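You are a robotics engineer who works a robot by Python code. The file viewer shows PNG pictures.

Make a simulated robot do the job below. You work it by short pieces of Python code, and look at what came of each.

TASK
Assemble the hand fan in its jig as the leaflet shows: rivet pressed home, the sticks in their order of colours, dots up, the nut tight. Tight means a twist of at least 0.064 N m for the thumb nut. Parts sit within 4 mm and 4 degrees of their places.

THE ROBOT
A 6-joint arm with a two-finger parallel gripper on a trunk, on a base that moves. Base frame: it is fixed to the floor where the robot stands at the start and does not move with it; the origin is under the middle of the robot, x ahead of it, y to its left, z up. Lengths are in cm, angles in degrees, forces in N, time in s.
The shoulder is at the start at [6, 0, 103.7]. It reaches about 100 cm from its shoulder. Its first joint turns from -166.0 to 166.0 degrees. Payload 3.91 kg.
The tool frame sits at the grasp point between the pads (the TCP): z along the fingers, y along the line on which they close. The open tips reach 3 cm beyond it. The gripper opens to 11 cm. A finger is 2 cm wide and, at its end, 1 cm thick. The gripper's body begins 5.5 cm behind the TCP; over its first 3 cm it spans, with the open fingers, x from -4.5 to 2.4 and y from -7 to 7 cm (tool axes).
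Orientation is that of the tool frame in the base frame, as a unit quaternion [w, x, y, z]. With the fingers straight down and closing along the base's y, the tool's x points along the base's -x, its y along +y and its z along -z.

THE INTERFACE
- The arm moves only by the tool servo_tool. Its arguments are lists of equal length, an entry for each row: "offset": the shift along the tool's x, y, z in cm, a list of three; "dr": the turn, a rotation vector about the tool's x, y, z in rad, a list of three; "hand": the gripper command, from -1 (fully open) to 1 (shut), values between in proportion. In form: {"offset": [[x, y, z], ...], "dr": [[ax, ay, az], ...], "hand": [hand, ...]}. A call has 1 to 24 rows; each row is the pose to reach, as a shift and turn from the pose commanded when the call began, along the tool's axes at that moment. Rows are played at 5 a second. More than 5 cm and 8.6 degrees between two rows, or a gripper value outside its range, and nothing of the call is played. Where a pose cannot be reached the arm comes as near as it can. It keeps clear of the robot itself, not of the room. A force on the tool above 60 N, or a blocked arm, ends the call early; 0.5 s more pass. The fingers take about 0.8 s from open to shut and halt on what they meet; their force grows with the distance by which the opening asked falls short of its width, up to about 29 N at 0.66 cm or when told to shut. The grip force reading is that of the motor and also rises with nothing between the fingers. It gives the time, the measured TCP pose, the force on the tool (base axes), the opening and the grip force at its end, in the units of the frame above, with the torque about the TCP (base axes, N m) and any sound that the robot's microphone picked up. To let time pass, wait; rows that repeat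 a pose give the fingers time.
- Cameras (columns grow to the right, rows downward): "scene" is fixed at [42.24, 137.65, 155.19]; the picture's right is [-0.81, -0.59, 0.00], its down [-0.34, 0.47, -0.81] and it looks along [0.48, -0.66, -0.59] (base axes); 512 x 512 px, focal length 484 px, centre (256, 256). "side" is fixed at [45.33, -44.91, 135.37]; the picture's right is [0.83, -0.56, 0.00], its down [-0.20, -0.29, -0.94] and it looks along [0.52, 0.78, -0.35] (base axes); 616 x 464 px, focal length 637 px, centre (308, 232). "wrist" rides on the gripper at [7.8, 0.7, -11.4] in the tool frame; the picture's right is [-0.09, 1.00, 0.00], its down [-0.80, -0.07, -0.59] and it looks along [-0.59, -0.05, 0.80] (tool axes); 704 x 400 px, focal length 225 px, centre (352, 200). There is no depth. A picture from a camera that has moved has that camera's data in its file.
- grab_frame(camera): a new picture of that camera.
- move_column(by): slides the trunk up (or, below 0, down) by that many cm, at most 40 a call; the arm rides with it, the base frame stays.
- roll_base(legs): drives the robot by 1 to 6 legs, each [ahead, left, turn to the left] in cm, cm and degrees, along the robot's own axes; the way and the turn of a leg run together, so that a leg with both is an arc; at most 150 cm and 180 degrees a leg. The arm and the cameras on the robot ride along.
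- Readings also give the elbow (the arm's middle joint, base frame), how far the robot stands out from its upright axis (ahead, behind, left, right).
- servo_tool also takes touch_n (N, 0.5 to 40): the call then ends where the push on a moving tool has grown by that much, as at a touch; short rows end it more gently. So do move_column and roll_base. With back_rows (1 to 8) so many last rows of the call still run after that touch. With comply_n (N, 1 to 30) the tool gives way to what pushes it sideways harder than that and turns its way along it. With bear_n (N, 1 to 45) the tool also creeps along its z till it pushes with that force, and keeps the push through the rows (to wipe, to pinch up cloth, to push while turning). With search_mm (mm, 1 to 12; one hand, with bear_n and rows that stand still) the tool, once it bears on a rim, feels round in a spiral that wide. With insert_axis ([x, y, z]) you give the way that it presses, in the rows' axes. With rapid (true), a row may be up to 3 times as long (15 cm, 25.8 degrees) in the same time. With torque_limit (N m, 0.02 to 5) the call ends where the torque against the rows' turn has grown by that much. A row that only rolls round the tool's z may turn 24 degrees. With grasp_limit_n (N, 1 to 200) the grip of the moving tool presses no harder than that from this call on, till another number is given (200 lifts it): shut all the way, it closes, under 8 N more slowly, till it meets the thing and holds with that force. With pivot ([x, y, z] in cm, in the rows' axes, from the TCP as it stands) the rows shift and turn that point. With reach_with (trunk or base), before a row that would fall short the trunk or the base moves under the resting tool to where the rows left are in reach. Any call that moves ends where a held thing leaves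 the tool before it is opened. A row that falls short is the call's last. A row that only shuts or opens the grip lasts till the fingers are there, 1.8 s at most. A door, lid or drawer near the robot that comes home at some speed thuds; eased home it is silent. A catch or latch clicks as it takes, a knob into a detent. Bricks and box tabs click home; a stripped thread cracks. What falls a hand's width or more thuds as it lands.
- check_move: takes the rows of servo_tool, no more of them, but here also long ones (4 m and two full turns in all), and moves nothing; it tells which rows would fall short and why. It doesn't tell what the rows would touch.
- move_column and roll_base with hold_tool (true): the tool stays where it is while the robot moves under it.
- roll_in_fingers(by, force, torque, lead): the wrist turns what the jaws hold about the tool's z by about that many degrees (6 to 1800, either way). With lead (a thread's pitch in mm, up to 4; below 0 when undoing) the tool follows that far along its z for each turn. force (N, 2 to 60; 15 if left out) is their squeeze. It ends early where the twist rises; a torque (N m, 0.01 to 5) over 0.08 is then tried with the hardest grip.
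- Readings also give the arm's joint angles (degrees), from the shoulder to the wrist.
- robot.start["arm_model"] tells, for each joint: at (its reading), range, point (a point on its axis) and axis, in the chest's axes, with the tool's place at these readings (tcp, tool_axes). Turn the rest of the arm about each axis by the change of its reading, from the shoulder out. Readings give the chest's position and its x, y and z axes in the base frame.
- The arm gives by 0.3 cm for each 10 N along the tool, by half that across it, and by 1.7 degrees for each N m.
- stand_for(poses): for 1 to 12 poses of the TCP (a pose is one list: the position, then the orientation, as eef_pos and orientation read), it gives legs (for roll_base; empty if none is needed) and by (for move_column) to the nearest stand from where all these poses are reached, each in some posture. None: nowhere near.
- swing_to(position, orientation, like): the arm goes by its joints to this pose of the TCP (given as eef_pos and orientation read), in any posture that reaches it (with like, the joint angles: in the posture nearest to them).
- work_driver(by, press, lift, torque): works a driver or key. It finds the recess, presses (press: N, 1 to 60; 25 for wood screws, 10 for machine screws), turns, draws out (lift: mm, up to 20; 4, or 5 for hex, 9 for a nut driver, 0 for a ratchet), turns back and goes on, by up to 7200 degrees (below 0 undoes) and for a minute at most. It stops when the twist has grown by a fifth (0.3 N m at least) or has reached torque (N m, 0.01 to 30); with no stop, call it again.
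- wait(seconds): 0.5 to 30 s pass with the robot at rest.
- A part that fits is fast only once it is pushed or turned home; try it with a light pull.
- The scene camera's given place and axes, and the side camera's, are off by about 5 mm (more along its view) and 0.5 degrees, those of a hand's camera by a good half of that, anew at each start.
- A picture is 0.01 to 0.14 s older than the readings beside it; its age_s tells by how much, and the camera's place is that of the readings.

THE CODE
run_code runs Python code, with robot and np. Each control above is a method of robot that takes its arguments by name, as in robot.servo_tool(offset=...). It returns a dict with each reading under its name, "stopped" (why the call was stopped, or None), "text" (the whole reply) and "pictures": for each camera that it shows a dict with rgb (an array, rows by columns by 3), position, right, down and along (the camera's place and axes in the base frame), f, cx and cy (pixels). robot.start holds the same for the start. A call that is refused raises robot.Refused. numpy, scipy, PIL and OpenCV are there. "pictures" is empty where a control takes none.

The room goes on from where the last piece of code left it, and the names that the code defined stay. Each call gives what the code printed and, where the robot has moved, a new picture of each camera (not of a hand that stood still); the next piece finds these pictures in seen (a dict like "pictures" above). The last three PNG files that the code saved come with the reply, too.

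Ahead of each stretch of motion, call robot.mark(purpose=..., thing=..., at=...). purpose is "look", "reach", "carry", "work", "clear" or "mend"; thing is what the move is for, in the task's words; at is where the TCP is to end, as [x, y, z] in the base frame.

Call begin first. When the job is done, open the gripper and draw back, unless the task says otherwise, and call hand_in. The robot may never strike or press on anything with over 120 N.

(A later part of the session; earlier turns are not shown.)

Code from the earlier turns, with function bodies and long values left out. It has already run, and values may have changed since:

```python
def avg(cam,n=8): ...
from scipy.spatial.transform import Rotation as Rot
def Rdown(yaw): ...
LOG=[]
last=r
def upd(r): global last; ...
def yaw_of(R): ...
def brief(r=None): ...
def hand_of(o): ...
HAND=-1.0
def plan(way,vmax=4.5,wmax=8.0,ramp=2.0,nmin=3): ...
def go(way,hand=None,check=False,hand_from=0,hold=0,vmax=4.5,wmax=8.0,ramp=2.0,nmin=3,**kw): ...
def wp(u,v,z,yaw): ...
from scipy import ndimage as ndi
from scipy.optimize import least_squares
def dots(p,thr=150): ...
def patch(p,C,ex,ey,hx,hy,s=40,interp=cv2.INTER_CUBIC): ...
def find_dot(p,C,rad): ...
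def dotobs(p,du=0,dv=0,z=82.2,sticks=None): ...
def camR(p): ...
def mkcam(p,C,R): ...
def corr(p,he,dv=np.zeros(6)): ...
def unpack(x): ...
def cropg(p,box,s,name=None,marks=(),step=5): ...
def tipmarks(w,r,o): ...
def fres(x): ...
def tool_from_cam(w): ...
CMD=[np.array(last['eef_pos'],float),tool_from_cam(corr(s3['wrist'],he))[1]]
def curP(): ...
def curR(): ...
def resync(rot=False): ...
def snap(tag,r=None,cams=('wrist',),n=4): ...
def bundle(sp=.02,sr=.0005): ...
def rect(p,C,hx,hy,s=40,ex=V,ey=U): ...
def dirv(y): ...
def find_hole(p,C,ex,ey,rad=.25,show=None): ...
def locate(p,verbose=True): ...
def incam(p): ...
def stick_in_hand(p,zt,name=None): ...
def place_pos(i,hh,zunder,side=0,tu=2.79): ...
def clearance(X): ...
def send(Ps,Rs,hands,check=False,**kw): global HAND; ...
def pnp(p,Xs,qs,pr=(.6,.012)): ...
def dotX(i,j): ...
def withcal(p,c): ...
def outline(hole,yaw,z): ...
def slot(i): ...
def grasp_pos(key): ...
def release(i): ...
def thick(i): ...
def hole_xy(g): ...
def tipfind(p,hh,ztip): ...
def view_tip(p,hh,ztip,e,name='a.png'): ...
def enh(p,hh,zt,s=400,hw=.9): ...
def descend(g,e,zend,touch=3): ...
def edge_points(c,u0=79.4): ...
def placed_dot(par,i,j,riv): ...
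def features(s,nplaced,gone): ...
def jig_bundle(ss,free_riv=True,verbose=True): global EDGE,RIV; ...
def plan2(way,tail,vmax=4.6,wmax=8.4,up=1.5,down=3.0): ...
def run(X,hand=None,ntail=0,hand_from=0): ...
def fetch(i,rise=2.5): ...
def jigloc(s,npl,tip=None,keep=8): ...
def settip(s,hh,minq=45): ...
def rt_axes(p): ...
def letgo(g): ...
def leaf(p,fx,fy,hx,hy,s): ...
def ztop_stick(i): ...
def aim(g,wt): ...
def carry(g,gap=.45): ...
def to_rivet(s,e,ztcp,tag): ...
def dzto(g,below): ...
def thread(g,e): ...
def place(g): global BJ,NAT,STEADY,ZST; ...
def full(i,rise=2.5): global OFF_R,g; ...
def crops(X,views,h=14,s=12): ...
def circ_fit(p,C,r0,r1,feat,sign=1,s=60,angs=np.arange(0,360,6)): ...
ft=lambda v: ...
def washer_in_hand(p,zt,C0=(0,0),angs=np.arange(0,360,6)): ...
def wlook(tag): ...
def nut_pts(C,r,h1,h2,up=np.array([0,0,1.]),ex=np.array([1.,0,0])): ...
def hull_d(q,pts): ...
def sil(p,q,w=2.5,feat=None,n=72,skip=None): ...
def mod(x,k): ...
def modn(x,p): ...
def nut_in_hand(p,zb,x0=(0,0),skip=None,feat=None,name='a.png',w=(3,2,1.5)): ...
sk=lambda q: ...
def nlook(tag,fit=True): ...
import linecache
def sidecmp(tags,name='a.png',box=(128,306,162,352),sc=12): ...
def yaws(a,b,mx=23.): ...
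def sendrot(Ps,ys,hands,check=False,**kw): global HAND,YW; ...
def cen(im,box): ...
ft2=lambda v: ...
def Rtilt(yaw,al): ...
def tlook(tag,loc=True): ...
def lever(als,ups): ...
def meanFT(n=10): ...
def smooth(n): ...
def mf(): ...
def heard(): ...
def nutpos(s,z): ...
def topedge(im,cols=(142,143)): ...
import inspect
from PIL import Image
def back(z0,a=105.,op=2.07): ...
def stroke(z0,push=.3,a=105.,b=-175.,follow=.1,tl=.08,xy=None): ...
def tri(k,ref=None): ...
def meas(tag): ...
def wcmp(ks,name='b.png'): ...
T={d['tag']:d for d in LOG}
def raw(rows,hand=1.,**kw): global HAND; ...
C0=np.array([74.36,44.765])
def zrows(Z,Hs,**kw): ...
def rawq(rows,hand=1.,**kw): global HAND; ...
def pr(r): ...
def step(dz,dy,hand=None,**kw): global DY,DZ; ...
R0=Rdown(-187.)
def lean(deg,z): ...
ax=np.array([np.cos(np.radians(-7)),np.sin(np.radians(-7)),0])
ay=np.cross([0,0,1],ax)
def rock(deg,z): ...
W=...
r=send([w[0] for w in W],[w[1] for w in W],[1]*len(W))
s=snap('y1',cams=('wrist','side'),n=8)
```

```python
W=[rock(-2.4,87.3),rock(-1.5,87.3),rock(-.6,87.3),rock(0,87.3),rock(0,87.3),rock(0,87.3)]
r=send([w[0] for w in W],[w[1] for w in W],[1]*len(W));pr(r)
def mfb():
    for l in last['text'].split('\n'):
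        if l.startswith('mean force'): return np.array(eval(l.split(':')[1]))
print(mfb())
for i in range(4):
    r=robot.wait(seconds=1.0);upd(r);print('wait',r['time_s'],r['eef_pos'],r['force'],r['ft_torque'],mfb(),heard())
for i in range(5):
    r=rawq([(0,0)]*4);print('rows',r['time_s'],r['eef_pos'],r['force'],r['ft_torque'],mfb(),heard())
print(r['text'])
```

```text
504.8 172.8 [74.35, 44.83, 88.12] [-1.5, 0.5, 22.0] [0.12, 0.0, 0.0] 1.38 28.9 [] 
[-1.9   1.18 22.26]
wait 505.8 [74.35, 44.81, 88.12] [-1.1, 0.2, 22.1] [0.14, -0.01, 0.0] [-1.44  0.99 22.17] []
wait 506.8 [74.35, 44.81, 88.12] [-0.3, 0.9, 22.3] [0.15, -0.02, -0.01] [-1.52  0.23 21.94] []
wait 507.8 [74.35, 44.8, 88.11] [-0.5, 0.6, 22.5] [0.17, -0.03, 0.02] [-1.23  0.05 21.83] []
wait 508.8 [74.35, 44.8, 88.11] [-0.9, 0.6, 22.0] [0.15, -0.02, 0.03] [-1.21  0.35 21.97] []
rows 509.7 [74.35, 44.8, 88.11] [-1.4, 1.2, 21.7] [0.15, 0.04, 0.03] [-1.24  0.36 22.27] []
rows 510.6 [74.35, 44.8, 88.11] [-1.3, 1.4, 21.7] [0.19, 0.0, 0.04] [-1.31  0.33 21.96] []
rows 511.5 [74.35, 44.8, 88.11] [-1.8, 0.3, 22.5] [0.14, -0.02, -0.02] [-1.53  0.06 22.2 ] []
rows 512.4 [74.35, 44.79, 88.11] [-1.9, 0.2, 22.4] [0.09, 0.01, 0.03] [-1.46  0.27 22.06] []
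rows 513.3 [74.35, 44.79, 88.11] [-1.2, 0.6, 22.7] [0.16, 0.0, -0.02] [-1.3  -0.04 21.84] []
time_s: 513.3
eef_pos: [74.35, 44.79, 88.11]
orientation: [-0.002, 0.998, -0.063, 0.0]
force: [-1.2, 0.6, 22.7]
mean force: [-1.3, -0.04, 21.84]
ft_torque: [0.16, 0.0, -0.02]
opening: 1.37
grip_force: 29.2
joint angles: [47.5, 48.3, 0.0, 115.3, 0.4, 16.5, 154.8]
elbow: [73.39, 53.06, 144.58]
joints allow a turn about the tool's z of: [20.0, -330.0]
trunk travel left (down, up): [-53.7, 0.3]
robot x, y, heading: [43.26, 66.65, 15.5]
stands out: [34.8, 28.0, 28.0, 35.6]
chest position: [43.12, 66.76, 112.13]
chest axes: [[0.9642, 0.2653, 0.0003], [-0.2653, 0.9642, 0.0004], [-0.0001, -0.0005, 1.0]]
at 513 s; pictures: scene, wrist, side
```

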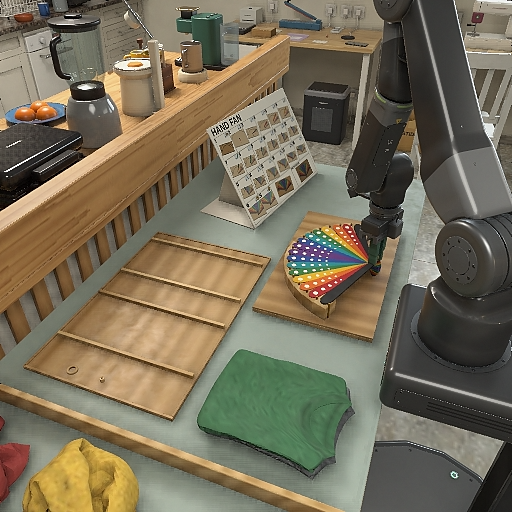

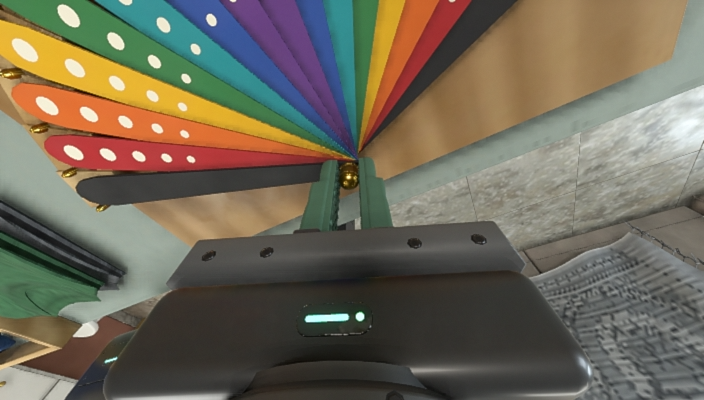

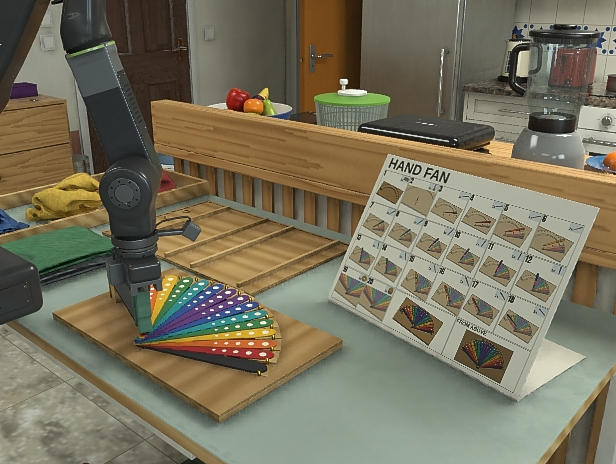

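```python
robot.mark(purpose='look',thing='thumb nut',at=[74.36,44.77,89.0])
h=hand_of(2.2);YW=-187.
r=send([np.r_[C0,z] for z in [87.65,87.95,87.98,87.98,88.4,88.85,88.85]],[R0]*7,[1,1,h,h,h,h,h]);brief();print(heard())
RP=[]
def shot(tag,n=8):
    p=avg('wrist',n)[0];d={'tag':tag,'wrist':p,'yaw':YW,'cmd':(CMD[0].copy(),CMD[1].copy()),'r':{k:v for k,v in last.items() if k!='pictures'}};RP.append(d);return d
def rollto(y,P=None,rate=20.):
    P=CMD[0].copy() if P is None else P
    n=int(np.ceil(abs(y-YW)/rate));ys=list(YW+(y-YW)*np.arange(1,n+1)/n)+[y]
    return sendrot([P]*len(ys),ys,[HAND]*len(ys))
shot('a-187')
for y in [-127,-67,-7,53,113]:
    r=rollto(y);shot('a%d'%y);print(y,r['time_s'],r['eef_pos'],r['joint angles'],r['chest position'])
for y in [53,-7,-67,-127,-187]:
    r=rollto(y);shot('b%d'%y);print(y,r['time_s'],r['eef_pos'],r['joint angles'],r['chest position'])
Image.fromarray(np.vstack([np.hstack([cropg(d['wrist'],(324,140,374,196),5) for d in RP[:6]]),np.hstack([cropg(d['wrist'],(324,140,374,196),5) for d in RP[5:11][::-1]])])).save('a.png')
```

```text
t 515.2 P [74.35, 44.52, 88.79] uv [83.34 23.76] yaw 172.78 tilt [-0.1   0.24] F [0.0, -0.1, -0.1] T [-0.03, -0.02, 0.01] open 2.16 gf 0.0 trunk [-53.7, 0.3] stop None
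    ["joints allow a turn about the tool's z of: [20.0, -330.0]"]
[]
-127 516.2 [74.4, 44.68, 88.83] [47.4, 46.8, 0.0, 115.7, -0.2, 17.4, 95.1] [43.21, 66.64, 112.06]
-67 517.2 [74.38, 44.73, 88.88] [47.4, 46.7, 0.0, 115.7, 0.1, 17.6, 35.0] [43.21, 66.64, 112.06]
-7 518.5 [74.29, 44.63, 88.76] [47.4, 46.8, 0.0, 115.9, -0.5, 17.2, -24.5] [43.22, 66.63, 112.06]
53 519.4 [74.43, 44.63, 88.86] [47.4, 46.8, 0.0, 115.7, -0.1, 17.6, -84.9] [43.21, 66.64, 112.06]
113 520.4 [74.37, 44.88, 88.88] [47.2, 46.8, 0.0, 115.7, -0.6, 17.7, -144.2] [43.22, 66.64, 112.06]
53 521.4 [74.35, 44.87, 88.87] [47.4, 46.8, 0.0, 115.7, 0.5, 17.4, -85.4] [43.21, 66.64, 112.06]
-7 522.7 [74.39, 44.84, 88.85] [47.4, 46.8, 0.0, 115.6, 0.4, 17.5, -25.2] [43.22, 66.64, 112.06]
-67 523.6 [74.3, 44.83, 88.86] [47.3, 46.7, 0.0, 115.8, 0.4, 17.5, 34.9] [43.22, 66.64, 112.06]
-127 524.6 [74.31, 44.69, 88.94] [47.6, 46.6, 0.0, 115.5, 0.9, 17.9, 94.1] [43.21, 66.63, 112.06]
-187 525.6 [74.3, 44.78, 88.89] [47.4, 46.7, 0.0, 115.7, 0.6, 17.8, 154.5] [43.22, 66.63, 112.06]
at 526 s; pictures: scene, wrist, side, a.png
```

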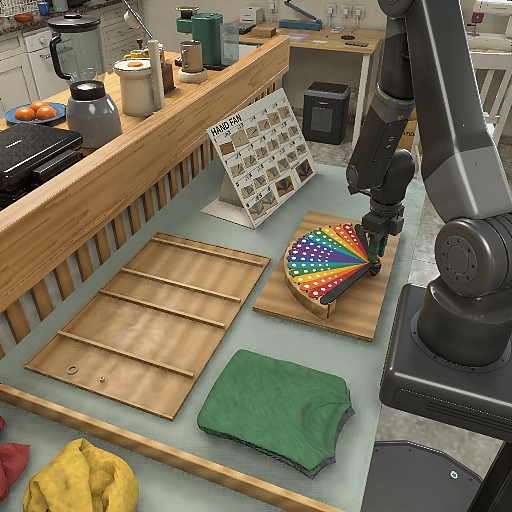

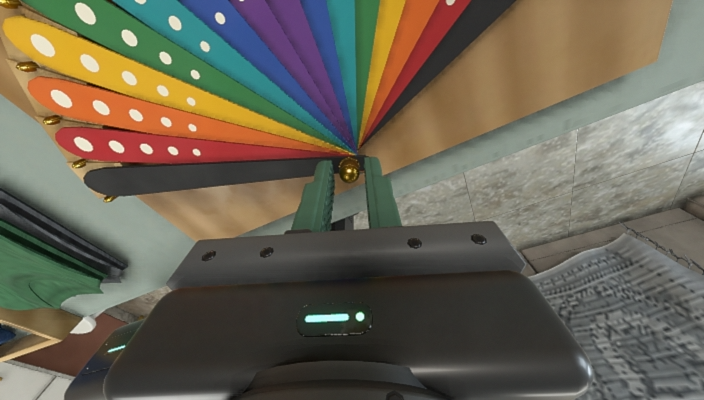

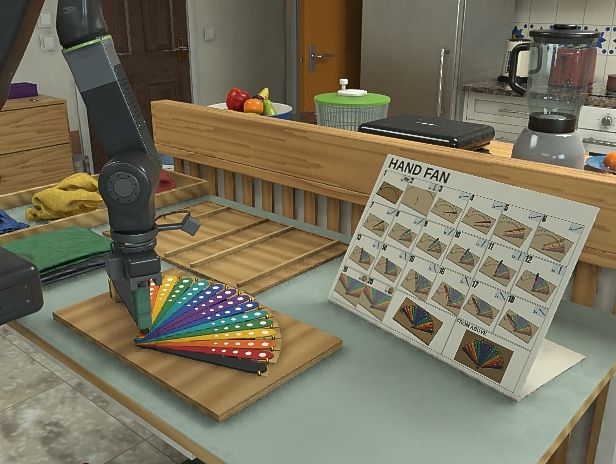

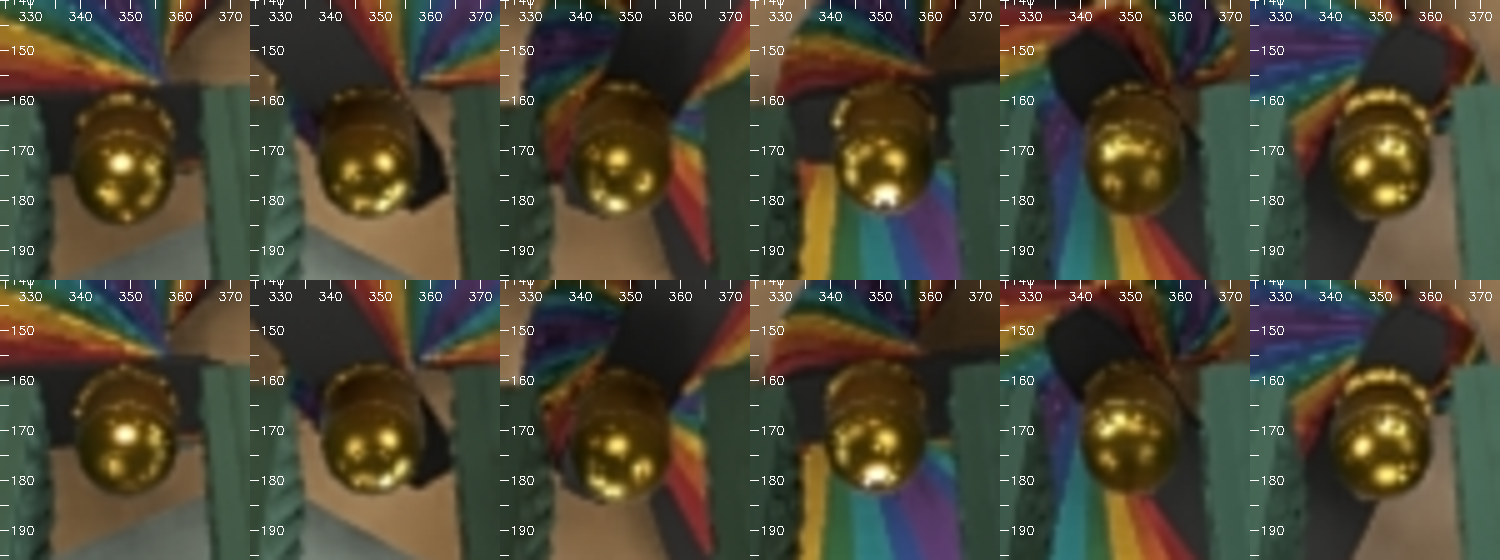

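```python
def reg(p,q,box=(337,146,361,186)):
    """shift of q against p in px"""
    a=p['rgb'].astype(np.float32);b=q['rgb'].astype(np.float32)
    f=lambda im:np.log(ndi.gaussian_filter(im,(.7,.7,0))+25)
    a,b=f(a),f(b);yy,xx=np.mgrid[box[1]:box[3],box[0]:box[2]]
    A=a[yy,xx];bc=[ndi.spline_filter(b[130:200,320:380,k]) for k in range(3)]
    def res(x):
        B=np.stack([ndi.map_coordinates(c,[yy-130+x[1],xx-320+x[0]],prefilter=False) for c in bc],-1)
        d=B-A;return (d-d.mean((0,1))).ravel()
    so=least_squares(res,[0,0],loss='soft_l1',f_scale=.05,diff_step=None,x_scale=1.);return so.x
D={d['tag']:d for d in RP}
for y in [-187,-127,-67,-7,53]:
    x=reg(D['a%d'%y]['wrist'],D['b%d'%y]['wrist']);R=Rdown(y)
    t=np.array([-x[1]/12.,x[0]/13.3,0]);print(y,x.round(2),'hand moved (base)',(-R@t)[:2].round(3),'read',(np.array(D['b%d'%y]['r']['eef_pos'])-D['a%d'%y]['r']['eef_pos']).round(2))
T={d['tag']:d for d in LOG}
for a,b in [('m5','m6'),('m6','m7'),('nk11','nk12'),('t0','t1'),('sd2','sd3')]:
    x=reg(T[a]['wrist'],T[b]['wrist'],box=(335,135,368,153));print(a,b,x.round(2),(T[b]['cmd'][0]-T[a]['cmd'][0]).round(2),T[a]['r']['joint angles'],T[b]['r']['joint angles'])
for k in ['u0','u2','u4','v0','v1','w0','w1','w2']:
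    print(k,T[k]['riv_tool'].round(2),T[k]['r']['joint angles'],T[k]['r']['eef_pos'])
print(robot.start['arm_model'])
```

```text
-187 [ 0.77 -1.72] hand moved (base) [-0.135  0.075] read [-0.05  0.26  0.1 ]
-127 [ 0.81 -0.54] hand moved (base) [-0.076  0.001] read [-0.09  0.01  0.11]
-67 [-0.24  1.31] hand moved (base) [-0.026  0.107] read [-0.08  0.1  -0.02]
-7 [-1.64 -0.07] hand moved (base) [0.021 0.121] read [0.1  0.21 0.09]
53 [-0.74 -0.62] hand moved (base) [-0.013  0.075] read [-0.08  0.24  0.01]
m5 m6 [0.14 0.17] [0. 0. 0.] [47.4, 47.4, 0.0, 116.0, -0.5, 16.3, -136.4] [47.4, 47.3, 0.0, 115.9, -0.4, 16.6, -136.6]
m6 m7 [ 0.23 -0.29] [0. 0. 0.] [47.4, 47.3, 0.0, 115.9, -0.4, 16.6, -136.6] [47.4, 47.3, 0.0, 115.9, -0.3, 16.8, -136.6]
nk11 nk12 [0.53 0.1 ] [0. 0. 0.] [47.3, 46.2, 0.0, 115.9, -0.6, 18.1, -136.2] [47.2, 46.2, 0.0, 116.3, -1.2, 17.3, -135.5]
t0 t1 [ 0.67 -1.42] [0.03 0.   0.  ] [47.3, 46.7, 0.0, 116.3, -1.2, 16.9, -135.6] [47.3, 46.5, 0.0, 116.0, -0.1, 17.6, -137.0]
sd2 sd3 [ 0.62 -1.91] [0. 0. 0.] [57.3, 55.6, 0.0, 102.4, -0.3, 22.0, -146.5] [57.3, 55.5, 0.0, 102.5, -0.3, 21.8, -146.4]
u0 [0.09 0.04 2.97] [47.3, 46.7, 0.0, 116.0, -0.5, 17.4, -136.7] [74.37, 44.77, 88.96]
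u2 [ 0.01 -0.04  2.76] [47.5, 47.0, 0.0, 116.1, -0.3, 16.6, -137.0] [74.22, 44.67, 88.61]
u4 [-0.03  0.03  2.89] [47.4, 46.8, 0.0, 115.9, -0.1, 17.3, -137.2] [74.35, 44.66, 88.83]
v0 [-0.03  0.1   2.73] [47.4, 47.2, 0.0, 115.7, 0.3, 17.2, -137.6] [74.28, 44.83, 88.69]
v1 [0.04 0.02 2.68] [47.4, 47.2, 0.0, 116.1, 0.1, 16.5, -137.4] [74.11, 44.7, 88.61]
w0 [ 0.06 -0.04  2.61] [47.5, 47.3, 0.0, 116.0, -0.3, 16.7, -137.0] [74.27, 44.85, 88.55]
w1 [0.04 0.06 2.64] [47.4, 47.3, 0.0, 115.8, 0.1, 16.9, -137.3] [74.32, 44.73, 88.53]
w2 [-0.01  0.06  2.67] [47.4, 47.2, 0.0, 116.1, -0.2, 16.3, -137.0] [74.28, 44.75, 88.53]
{'at': [-3.55, 24.7, 0.0, 89.15, -0.02, 66.14, 3.58], 'range': [[-164.0, 164.0], [-84.0, 118.0], [0.0, 0.0], [2.0, 152.0], [-164.0, 164.0], [-115.0, 115.0], [-172.0, 172.0]], 'point': [[5.92, 0.0, -17.98], [5.91, 0.0, 0.02], [11.28, 0.33, 11.74], [19.27, 0.83, 41.18], [27.78, 1.36, 31.96], [50.54, -3.76, 22.08], [50.55, -3.76, 15.08]], 'axis': [[0.0009, 0.0, -1.0], [-0.0619, 0.9981, 0.0], [0.0, 0.0, 0.0], [-0.0619, 0.9981, 0.0], [0.9132, 0.0566, -0.4036], [-0.062, 0.9981, -0.0004], [0.001, -0.0003, -1.0]], 'slides': [False, False, False, False, False, False, False], 'tcp': [50.56, -3.76, 1.58], 'tool_axes': [[-1.0, 0.0004, -0.001], [0.0004, 1.0, -0.0003], [0.001, -0.0003, -1.0]]}
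at 526 s; pictures: none, as the robot has not moved
```

```python
robot.mark(purpose='mend',thing='thumb nut',at=[74.36,44.77,89.3])
h=hand_of(1.15);h0=HAND
r=zrows([89.4,89.9,89.95,89.95,89.8,89.5,89.26,89.26],[h0,h0]+[h]*6)
if 1.15<last['opening']<1.43 and last['force'][2]>3:
    r=zrows([89.25,89.0,88.75,88.5,88.5],[1]*5,grasp_limit_n=200)
    if 1.1<last['opening']<1.42 and last['force'][2]>20:
        ys=[-184,-180,-175,-169,-162,-154,-146,-140,-140,-140]
        r=sendrot([CMD[0].copy()]*len(ys),ys,[1]*len(ys));brief();print(heard())
```

```text
t 528.6 P [74.31, 44.88, 89.42] uv [83.39 24.12] yaw 172.66 tilt [ 0.34 -0.14] F [-0.8, 0.2, 5.9] T [-0.01, 0.0, -0.01] open 1.34 gf 8.5 trunk [-53.7, 0.3] stop None
    ["joints allow a turn about the tool's z of: [20.0, -330.0]"]
    []
t 529.8 P [74.33, 44.85, 89.39] uv [83.41 24.08] yaw 172.89 tilt [ 0.56 -0.15] F [0.6, 0.5, 29.2] T [0.02, 0.01, -0.01] open 1.23 gf 26.0 trunk [-53.7, 0.3] stop None
    ["joints allow a turn about the tool's z of: [20.0, -330.0]"]
    []
t 531.9 P [74.46, 44.65, 89.31] uv [83.48 23.86] yaw -140.01 tilt [ 0.19 -0.18] F [0.1, -0.6, 23.7] T [0.04, 0.06, 0.01] open 1.31 gf 28.6 trunk [-53.7, 0.3] stop None
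    ['mean force: [-0.45, 0.67, 25.21]', "joints allow a turn about the tool's z of: [60.0, -280.0]"]
[]
at 532 s; pictures: scene, wrist, side
```

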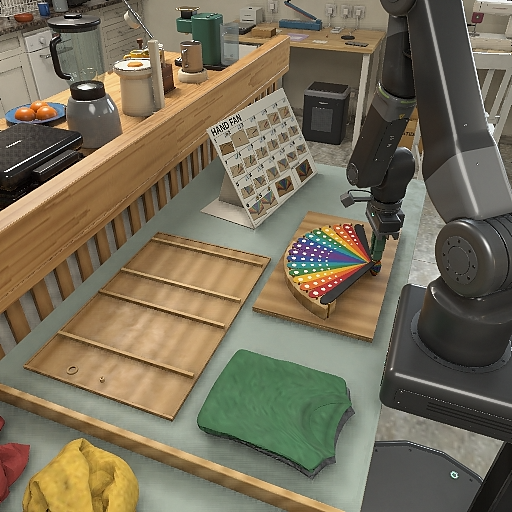

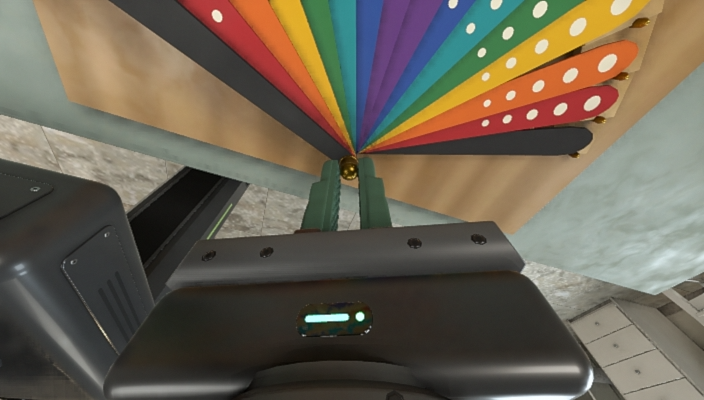

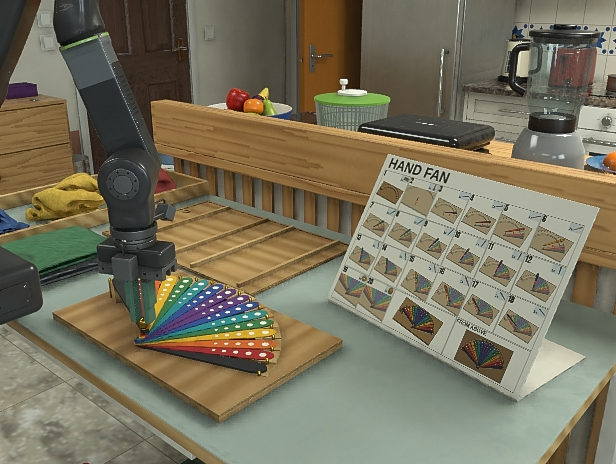

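```python
ys=yaws(-140.,105.,mx=18.);t0=last['time_s']
r=sendrot([CMD[0]+[0,0,.045*(i+1)/len(ys)] for i in range(len(ys))],list(ys),[1]*len(ys),torque_limit=.035);brief();print(heard(),len(ys)*.2,last['time_s']-t0)
```

```text
t 535.3 P [74.4, 44.81, 89.33] uv [83.46 24.03] yaw 104.86 tilt [ 0.09 -0.07] F [-0.3, 0.6, 25.8] T [0.0, 0.04, 0.0] open 1.31 gf 29.4 trunk [-53.7, 0.3] stop None
    ["joints allow a turn about the tool's z of: [310.0, -30.0]"]
[] 3.0 3.3999999999999773
at 535 s; pictures: scene, wrist, side
```

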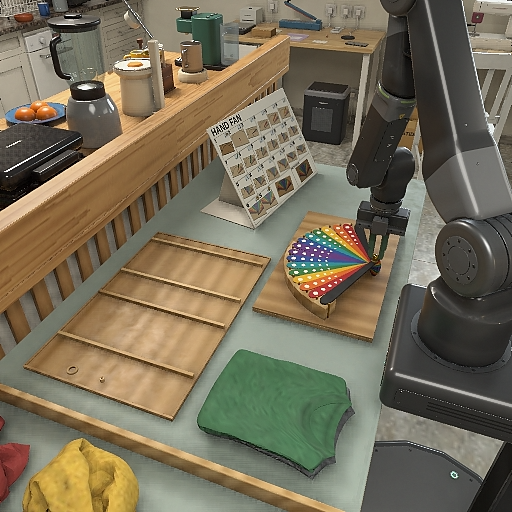

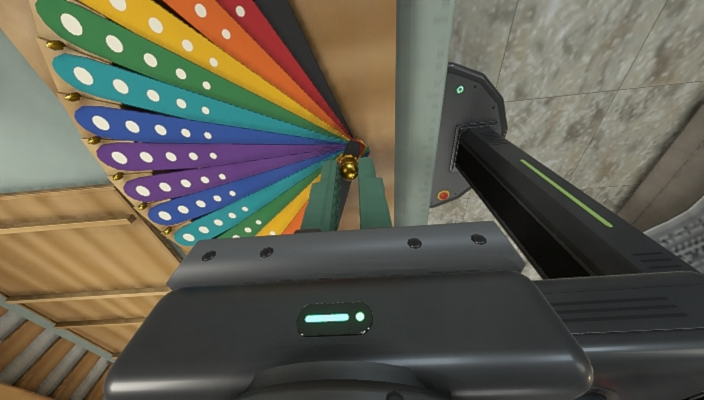

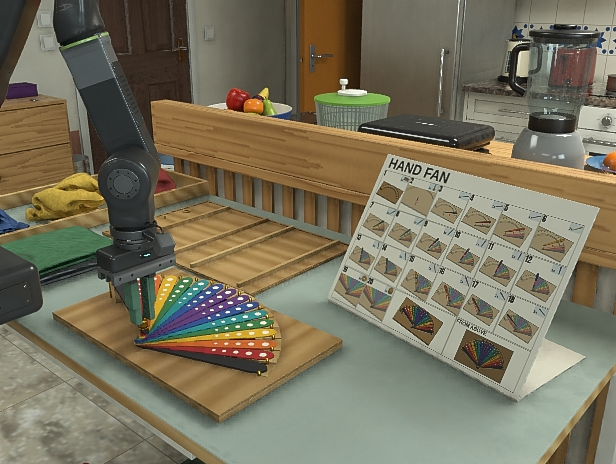

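```python
robot.mark(purpose='mend',thing='thumb nut',at=[74.36,44.77,88.6])
h=hand_of(2.07)
r=sendrot([np.r_[C0,z] for z in [88.95,88.95,88.95,88.62]],[105]*4,[1,h,h,h]);brief()
def unstroke(z0,tag):
    ys=yaws(YW,-200.);sendrot([np.r_[C0,z0]]*len(ys),list(ys),[h]*len(ys))
    ys=yaws(-200.,105.);n=len(ys)
    Ps=[np.r_[C0,z0],np.r_[C0,z0-.16]]+[np.r_[C0,z0-.26+.06*(i+1)/n] for i in range(n)]
    r=sendrot(Ps,[-200.]*2+list(ys),[1]*len(Ps));pr(r)
    r=sendrot([np.r_[C0,z0+.06]]*2,[105.]*2,[1,h]);pr(r)
    meas(tag)
for i,z in enumerate([88.62,88.68,88.74]):
    unstroke(z,'un%d'%i)
sidecmp(['u0','w2','un0','un1','un2'],'a.png',sc=9)
```

```text
t 536.7 P [74.31, 44.75, 88.48] uv [83.36 23.99] yaw 104.86 tilt [-0.16 -0.02] F [0.1, 0.3, -0.1] T [0.0, 0.02, -0.02] open 2.02 gf 0.1 trunk [-53.7, 0.3] stop None
    ["joints allow a turn about the tool's z of: [310.0, -30.0]"]
544.6 104.8 [74.35, 44.75, 88.53] [0.7, 0.1, 4.3] [-0.02, 0.05, -0.01] 1.35 29.4 [] 
545.4 104.8 [74.35, 44.81, 88.67] [0.2, 0.0, 0.8] [0.01, 0.01, -0.02] 2.06 0.0 [] 
   un0 read-cmd [-0.01  0.05 -0.01] cam-cmd [ 0.05  0.06 -0.06] rot read [-0.25  0.05 -0.21] rot cam [-0.34 -0.03 -0.53]
   jig un0 n 0 12 41 true-cmd [ 0.05 -0.04 -0.16] rot [-0.62  0.15 -0.5 ] rivet in tool [0.035 0.088 2.813]
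   NUT un0 [0.12 0.  ] 316.06 dv,dz [ 0.019 -0.171]
553.1 104.8 [74.31, 44.72, 88.61] [-0.6, 0.1, 7.2] [0.02, 0.04, 0.01] 1.39 28.5 [] 
554.0 105.0 [74.31, 44.73, 88.57] [0.5, -0.3, 0.3] [0.0, -0.02, -0.01] 2.03 0.1 [] 
   un1 read-cmd [-0.05 -0.04 -0.17] cam-cmd [ 0.21  0.12 -0.16] rot read [-0.16 -0.02 -0.05] rot cam [-0.3   0.01 -0.32]
   jig un1 n 0 12 41 true-cmd [ 0.07  0.02 -0.32] rot [-0.52  0.06 -0.5 ] rivet in tool [0.093 0.135 2.711]
   NUT un1 [ 0.106 -0.04 ] 316.0 dv,dz [ 0.03  -0.164]
561.8 104.7 [74.33, 44.69, 88.6] [-0.6, -0.2, 4.8] [0.01, 0.06, 0.0] 1.36 29.0 [] 
562.7 104.7 [74.35, 44.67, 88.66] [0.0, -0.1, 0.0] [0.01, -0.02, -0.02] 2.06 0.1 [] 
   un2 read-cmd [-0.01 -0.09 -0.14] cam-cmd [ 0.23 -0.01 -0.03] rot read [-0.09  0.07 -0.3 ] rot cam [-0.16  0.   -0.51]
   jig un2 n 0 12 41 true-cmd [ 0.1  -0.02 -0.32] rot [-0.34  0.02 -0.66] rivet in tool [0.056 0.151 2.774]
   NUT un2 [ 0.08 -0.05] 315.28 dv,dz [-0.044  0.007]
at 563 s; pictures: scene, wrist, side, a.png
```

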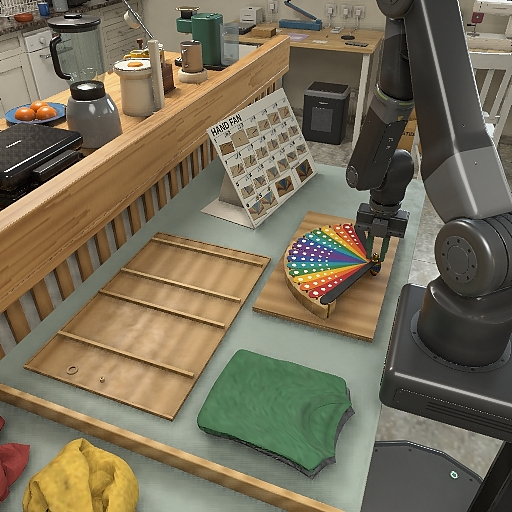

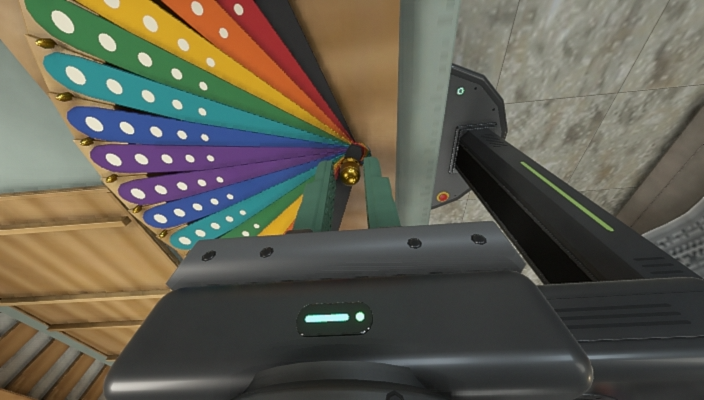

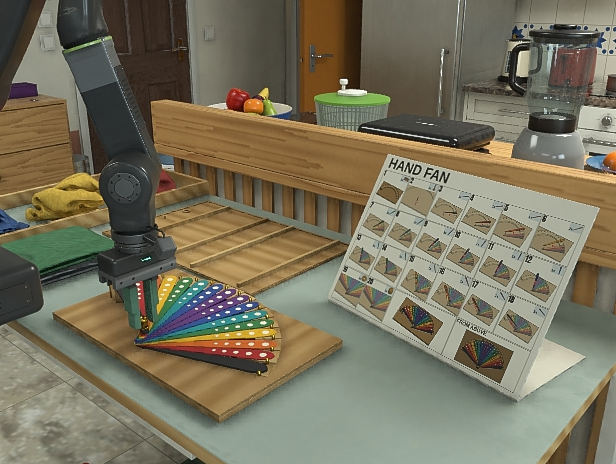

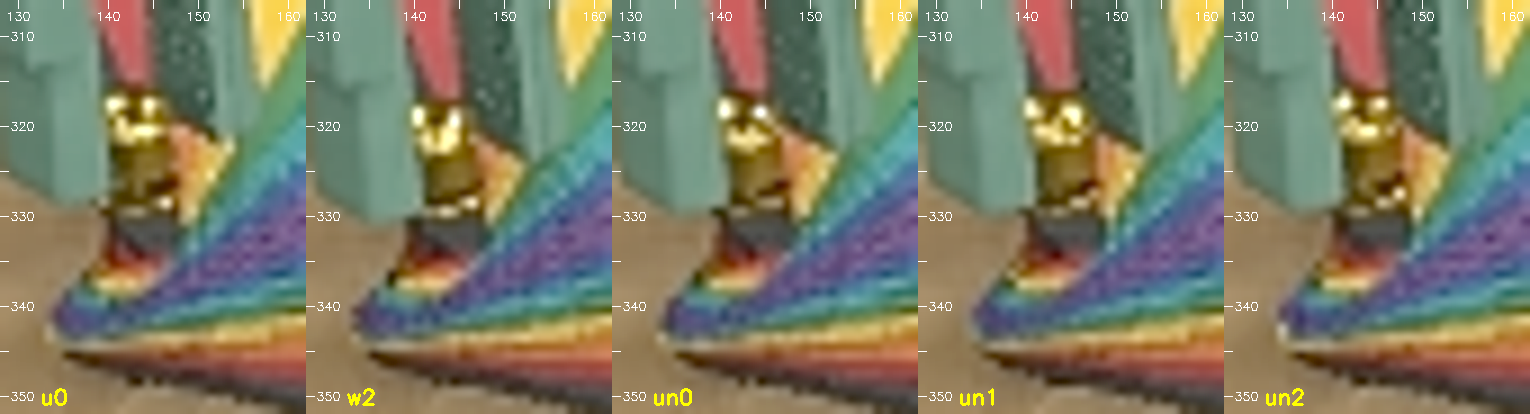

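```python
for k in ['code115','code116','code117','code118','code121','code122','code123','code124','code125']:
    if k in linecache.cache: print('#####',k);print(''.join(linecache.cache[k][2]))
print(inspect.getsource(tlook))
wcmp(['u0','w2','un1','un2'])
```

```text
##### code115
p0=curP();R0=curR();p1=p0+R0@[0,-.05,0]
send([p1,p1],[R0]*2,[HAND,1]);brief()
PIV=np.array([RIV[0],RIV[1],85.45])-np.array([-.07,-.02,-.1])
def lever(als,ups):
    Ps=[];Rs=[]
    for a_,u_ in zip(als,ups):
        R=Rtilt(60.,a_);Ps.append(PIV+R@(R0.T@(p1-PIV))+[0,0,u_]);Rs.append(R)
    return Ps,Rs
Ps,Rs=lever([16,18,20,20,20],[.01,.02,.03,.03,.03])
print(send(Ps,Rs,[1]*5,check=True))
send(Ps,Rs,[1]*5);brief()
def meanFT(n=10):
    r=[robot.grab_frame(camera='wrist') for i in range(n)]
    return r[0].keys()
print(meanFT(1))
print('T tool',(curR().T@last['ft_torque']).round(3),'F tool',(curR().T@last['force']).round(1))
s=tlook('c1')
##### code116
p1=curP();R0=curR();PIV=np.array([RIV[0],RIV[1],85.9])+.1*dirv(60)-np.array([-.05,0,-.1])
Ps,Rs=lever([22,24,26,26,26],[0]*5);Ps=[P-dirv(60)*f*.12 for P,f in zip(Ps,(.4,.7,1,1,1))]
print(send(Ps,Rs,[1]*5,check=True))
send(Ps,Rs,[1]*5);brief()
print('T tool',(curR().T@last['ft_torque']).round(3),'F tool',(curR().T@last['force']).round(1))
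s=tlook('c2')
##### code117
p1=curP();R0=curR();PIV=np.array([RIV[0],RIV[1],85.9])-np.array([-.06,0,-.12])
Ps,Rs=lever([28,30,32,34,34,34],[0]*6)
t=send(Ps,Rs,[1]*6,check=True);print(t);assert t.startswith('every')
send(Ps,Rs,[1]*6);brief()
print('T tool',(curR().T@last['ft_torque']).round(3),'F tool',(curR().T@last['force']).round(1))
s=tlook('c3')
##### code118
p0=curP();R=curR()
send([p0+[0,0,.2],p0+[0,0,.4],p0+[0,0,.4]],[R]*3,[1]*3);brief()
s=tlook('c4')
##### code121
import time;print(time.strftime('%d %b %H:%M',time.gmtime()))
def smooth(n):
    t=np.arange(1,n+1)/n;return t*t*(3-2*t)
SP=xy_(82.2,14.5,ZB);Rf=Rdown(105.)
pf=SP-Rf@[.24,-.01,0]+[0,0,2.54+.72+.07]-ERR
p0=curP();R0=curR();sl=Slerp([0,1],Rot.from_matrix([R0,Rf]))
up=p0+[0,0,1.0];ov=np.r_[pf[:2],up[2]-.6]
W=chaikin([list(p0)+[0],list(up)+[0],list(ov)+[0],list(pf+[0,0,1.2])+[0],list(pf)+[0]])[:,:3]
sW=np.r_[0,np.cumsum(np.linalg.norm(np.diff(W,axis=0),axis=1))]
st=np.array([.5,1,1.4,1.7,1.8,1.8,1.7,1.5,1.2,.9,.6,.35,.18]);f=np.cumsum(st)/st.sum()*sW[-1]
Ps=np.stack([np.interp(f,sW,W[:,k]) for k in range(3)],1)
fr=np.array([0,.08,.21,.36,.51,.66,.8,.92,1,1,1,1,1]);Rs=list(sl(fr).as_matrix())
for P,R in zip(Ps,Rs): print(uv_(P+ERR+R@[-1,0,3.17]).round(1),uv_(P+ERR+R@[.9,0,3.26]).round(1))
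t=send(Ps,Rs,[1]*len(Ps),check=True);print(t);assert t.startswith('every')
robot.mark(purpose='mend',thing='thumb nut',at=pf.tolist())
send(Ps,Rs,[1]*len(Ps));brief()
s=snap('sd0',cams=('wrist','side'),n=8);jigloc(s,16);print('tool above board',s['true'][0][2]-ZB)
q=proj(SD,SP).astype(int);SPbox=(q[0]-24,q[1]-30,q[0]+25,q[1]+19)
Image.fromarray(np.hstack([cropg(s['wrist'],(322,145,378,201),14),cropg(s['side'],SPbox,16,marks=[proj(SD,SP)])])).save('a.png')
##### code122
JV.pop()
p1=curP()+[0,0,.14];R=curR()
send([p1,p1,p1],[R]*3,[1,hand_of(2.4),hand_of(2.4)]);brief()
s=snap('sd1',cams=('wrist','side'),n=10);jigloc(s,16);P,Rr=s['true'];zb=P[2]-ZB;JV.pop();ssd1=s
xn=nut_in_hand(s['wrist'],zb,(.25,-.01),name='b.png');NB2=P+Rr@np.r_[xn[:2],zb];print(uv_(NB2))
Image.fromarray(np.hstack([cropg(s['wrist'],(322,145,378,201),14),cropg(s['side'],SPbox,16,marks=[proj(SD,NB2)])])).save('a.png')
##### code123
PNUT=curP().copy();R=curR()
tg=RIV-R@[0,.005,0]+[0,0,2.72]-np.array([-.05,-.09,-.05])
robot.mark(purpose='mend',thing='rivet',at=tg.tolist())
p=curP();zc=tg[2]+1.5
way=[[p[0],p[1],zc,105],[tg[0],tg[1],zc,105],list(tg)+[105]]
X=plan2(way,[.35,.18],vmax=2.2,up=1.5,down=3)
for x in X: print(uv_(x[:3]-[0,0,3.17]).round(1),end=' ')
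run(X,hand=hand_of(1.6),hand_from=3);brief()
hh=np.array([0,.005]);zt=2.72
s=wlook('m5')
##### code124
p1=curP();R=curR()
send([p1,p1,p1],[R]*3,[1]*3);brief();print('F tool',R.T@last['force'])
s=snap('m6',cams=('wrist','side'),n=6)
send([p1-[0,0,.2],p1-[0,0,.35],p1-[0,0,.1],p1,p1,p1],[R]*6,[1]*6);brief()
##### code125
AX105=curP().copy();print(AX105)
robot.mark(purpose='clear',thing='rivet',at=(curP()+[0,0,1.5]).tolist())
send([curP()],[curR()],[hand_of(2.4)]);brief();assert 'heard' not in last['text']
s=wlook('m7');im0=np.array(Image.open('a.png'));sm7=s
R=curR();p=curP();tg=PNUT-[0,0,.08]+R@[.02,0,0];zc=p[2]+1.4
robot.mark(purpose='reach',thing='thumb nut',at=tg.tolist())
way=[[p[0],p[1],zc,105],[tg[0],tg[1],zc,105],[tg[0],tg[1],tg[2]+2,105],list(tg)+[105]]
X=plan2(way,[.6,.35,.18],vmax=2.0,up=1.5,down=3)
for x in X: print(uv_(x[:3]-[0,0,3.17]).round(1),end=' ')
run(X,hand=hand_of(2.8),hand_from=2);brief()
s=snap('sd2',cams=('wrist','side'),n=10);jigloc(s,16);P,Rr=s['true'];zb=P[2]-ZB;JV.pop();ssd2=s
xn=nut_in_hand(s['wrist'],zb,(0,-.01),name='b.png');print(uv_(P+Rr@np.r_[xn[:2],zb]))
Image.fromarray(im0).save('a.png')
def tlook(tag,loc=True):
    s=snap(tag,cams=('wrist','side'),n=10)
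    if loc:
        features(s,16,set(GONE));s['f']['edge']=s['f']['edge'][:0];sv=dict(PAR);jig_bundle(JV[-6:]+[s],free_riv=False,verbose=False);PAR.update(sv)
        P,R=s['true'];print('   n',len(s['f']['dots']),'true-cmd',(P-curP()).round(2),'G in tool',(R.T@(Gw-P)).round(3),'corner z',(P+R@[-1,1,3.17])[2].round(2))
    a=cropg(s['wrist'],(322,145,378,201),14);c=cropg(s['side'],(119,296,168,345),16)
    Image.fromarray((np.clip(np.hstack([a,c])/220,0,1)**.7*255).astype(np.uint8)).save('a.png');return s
at 563 s; pictures: b.png
```

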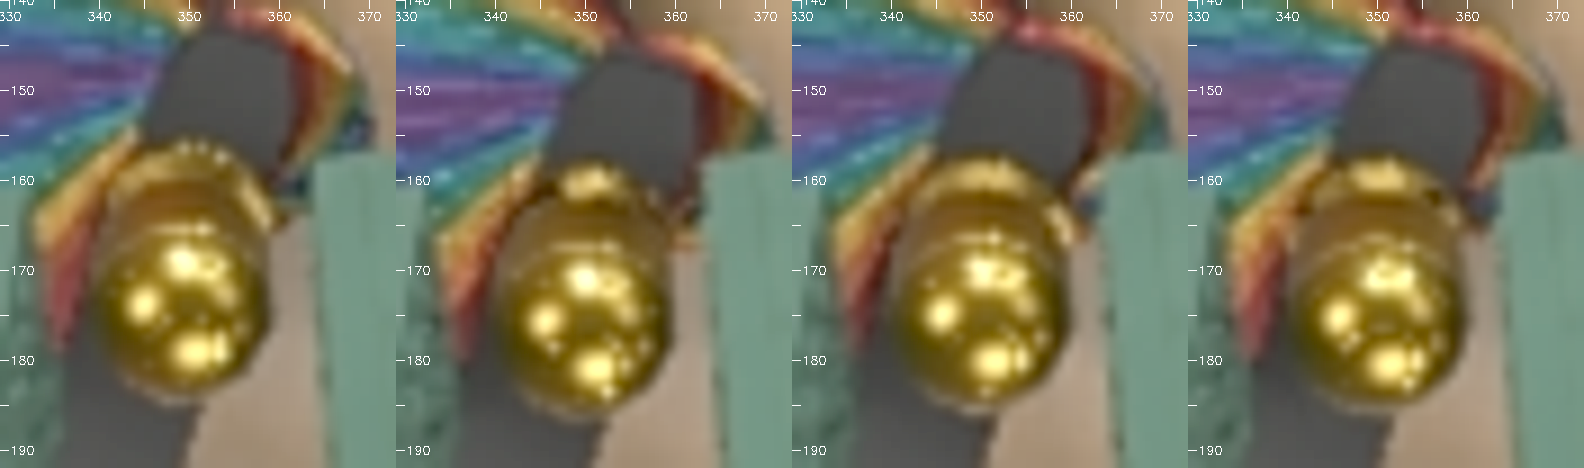

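```python
CMD[0]=CMD[0]+[.07,.06,-.2];CMD[1]=Rot.from_rotvec(np.radians([-.25,0,-.4])).as_matrix()@CMD[1]
z0=88.76
send([np.r_[C0,z0]],[Rdown(105.)],[h]);YW=105.
ys=yaws(YW,-200.);sendrot([np.r_[C0,z0]]*len(ys),list(ys),[h]*len(ys))
ys=yaws(-200.,105.);n=len(ys)
Ps=[np.r_[C0,z0],np.r_[C0,z0-.16]]+[np.r_[C0,z0-.24+.06*(i+1)/n] for i in range(n)]+[np.r_[C0,z] for z in (z0+.05,z0+.25,z0+.4,z0+.4,z0+.4,z0+.4,z0+.4)]
r=sendrot(Ps,[-200.]*2+list(ys)+[105.]*7,[1]*len(Ps));pr(r);print(mfb())
s=snap('un3',cams=('wrist','side'),n=10);T['un3']=s;jigloc(s,16)
sidecmp(['u0','un2','un3'],'a.png',sc=14);wcmp(['u0','un2','un3'])
```

```text
571.8 105.3 [74.28, 44.63, 89.32] [0.5, 0.5, 0.1] [-0.04, -0.03, 0.0] 1.42 29.1 ['heard: snap'] 
[ 0.16  0.01 -0.37]
   un3 read-cmd [-0.08 -0.13  0.16] cam-cmd [ 0.11 -0.16  0.06] rot read [0.3  0.2  0.27] rot cam [0.1  0.13 0.13]
   jig un3 n 0 13 42 true-cmd [ 0.03 -0.11 -0.04] rot [ 0.03  0.19 -0.03] rivet in tool [-0.     0.054  3.41 ]
at 572 s; pictures: scene, wrist, side, a.png, b.png
```

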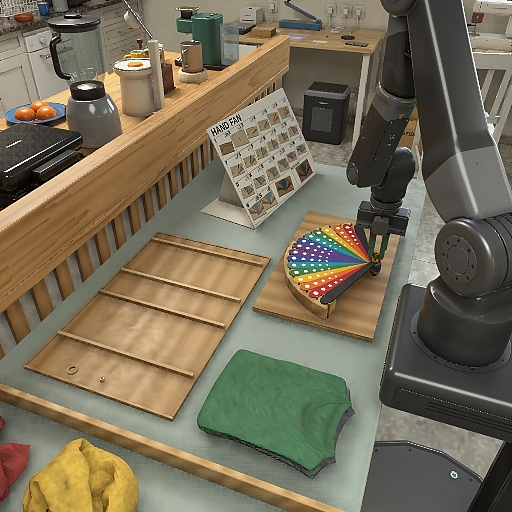

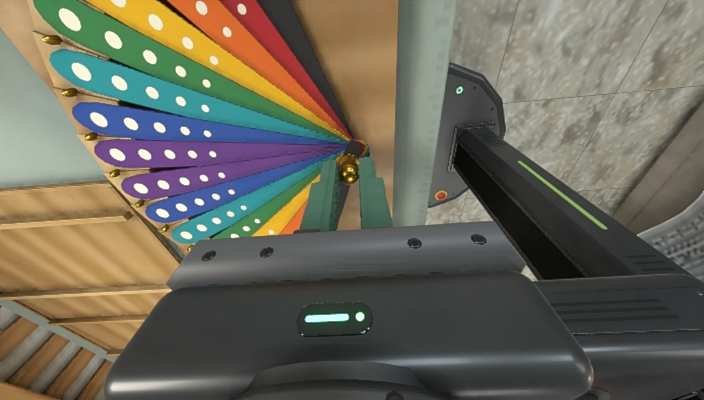

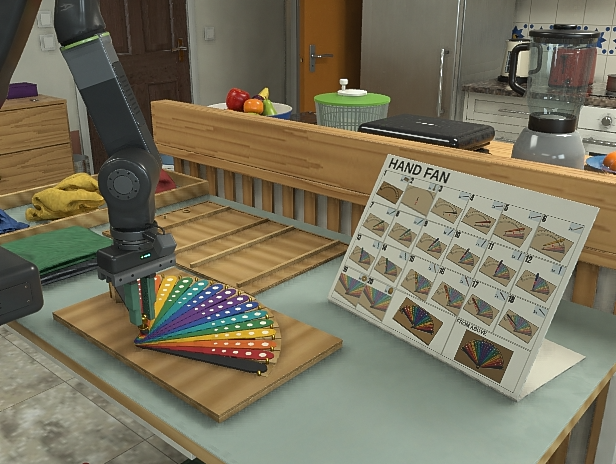

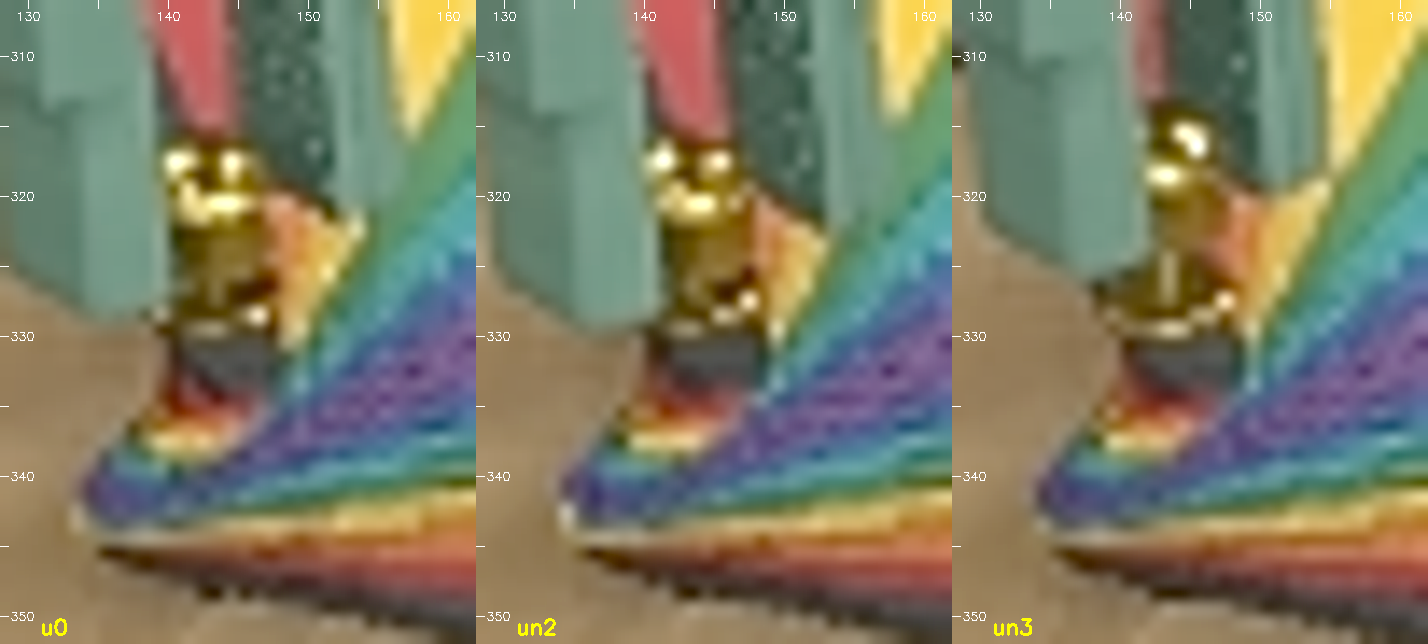

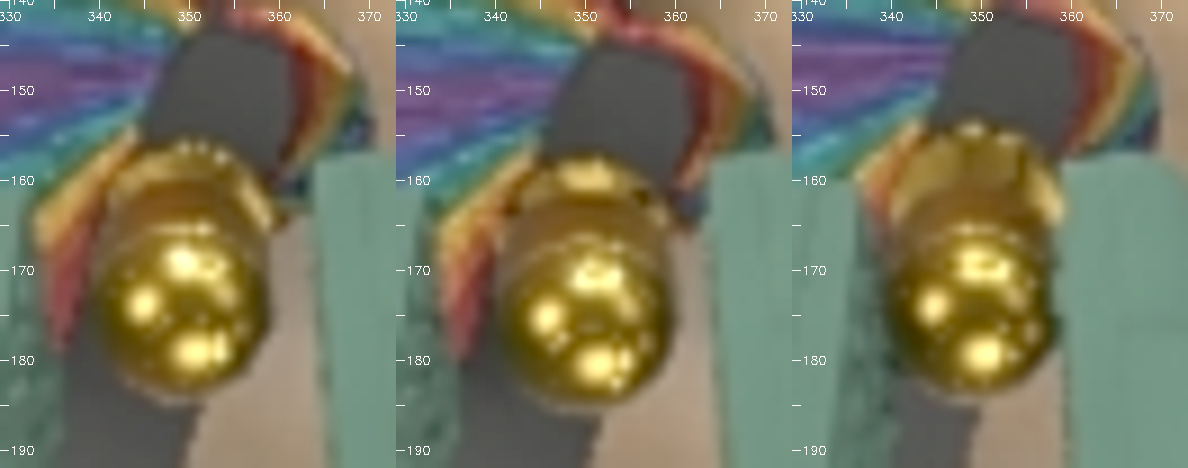

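```python
R=Rdown(105.);CMD[1]=R
robot.mark(purpose='look',thing='rivet',at=(np.r_[C0,88.78]+R@[-.9,0,0]).tolist())
b=np.r_[C0,0]+R@[0,.03,0]
W=[b+[0,0,89.3]+R@[-.2,0,0],b+[0,0,89.3]+R@[-.9,0,0],b+[0,0,89.1]+R@[-1.15,0,0],b+[0,0,88.8]+R@[-1.15,0,0],b+[0,0,88.8]+R@[-1.08,0,0]]
r=send(W+[W[-1]]*4,[R]*9,[1]*9);pr(r);print(mf())
SPX=[];x=-1.08
s0=avg('wrist',8)[0];SPX.append((x,mf(),s0))
for i in range(16):
    if heard(): break
    x+=.025
    p=b+[0,0,88.8]+R@[x,0,0]
    r=send([p]*5,[R]*5,[1]*5);q=avg('wrist',6)[0];SPX.append((x,mf(),q))
    print(round(x,3),'F',mf().round(2),'fan shift px',reg(s0,q,box=(335,132,368,146)).round(2),heard())
Image.fromarray((np.clip(np.hstack([cropg(SPX[k][2],(329,132,373,192),9) for k in (0,len(SPX)//2,-2,-1)])/220,0,1)**.7*255).astype(np.uint8)).save('a.png')
```

```text
573.7 105.3 [73.87, 45.62, 89.09] [0.1, -0.2, 0.0] [-0.01, 0.01, -0.02] 1.42 29.1 [] 
[-0.081  0.185  0.36 ]
-1.055 F [-0.32 -0.2  -0.06] fan shift px [0.64 1.69] []
-1.03 F [0.31 0.11 0.29] fan shift px [0.77 1.47] []
-1.005 F [-0.17 -0.02 -0.15] fan shift px [0.78 1.5 ] []
-0.98 F [-0.21  0.11  0.54] fan shift px [0.78 1.48] []
-0.955 F [0.05 0.04 0.18] fan shift px [0.79 1.49] []
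-0.93 F [ 0.1   0.05 -0.04] fan shift px [1.04 2.68] ['heard: pop']
at 580 s; pictures: scene, wrist, side, a.png
```

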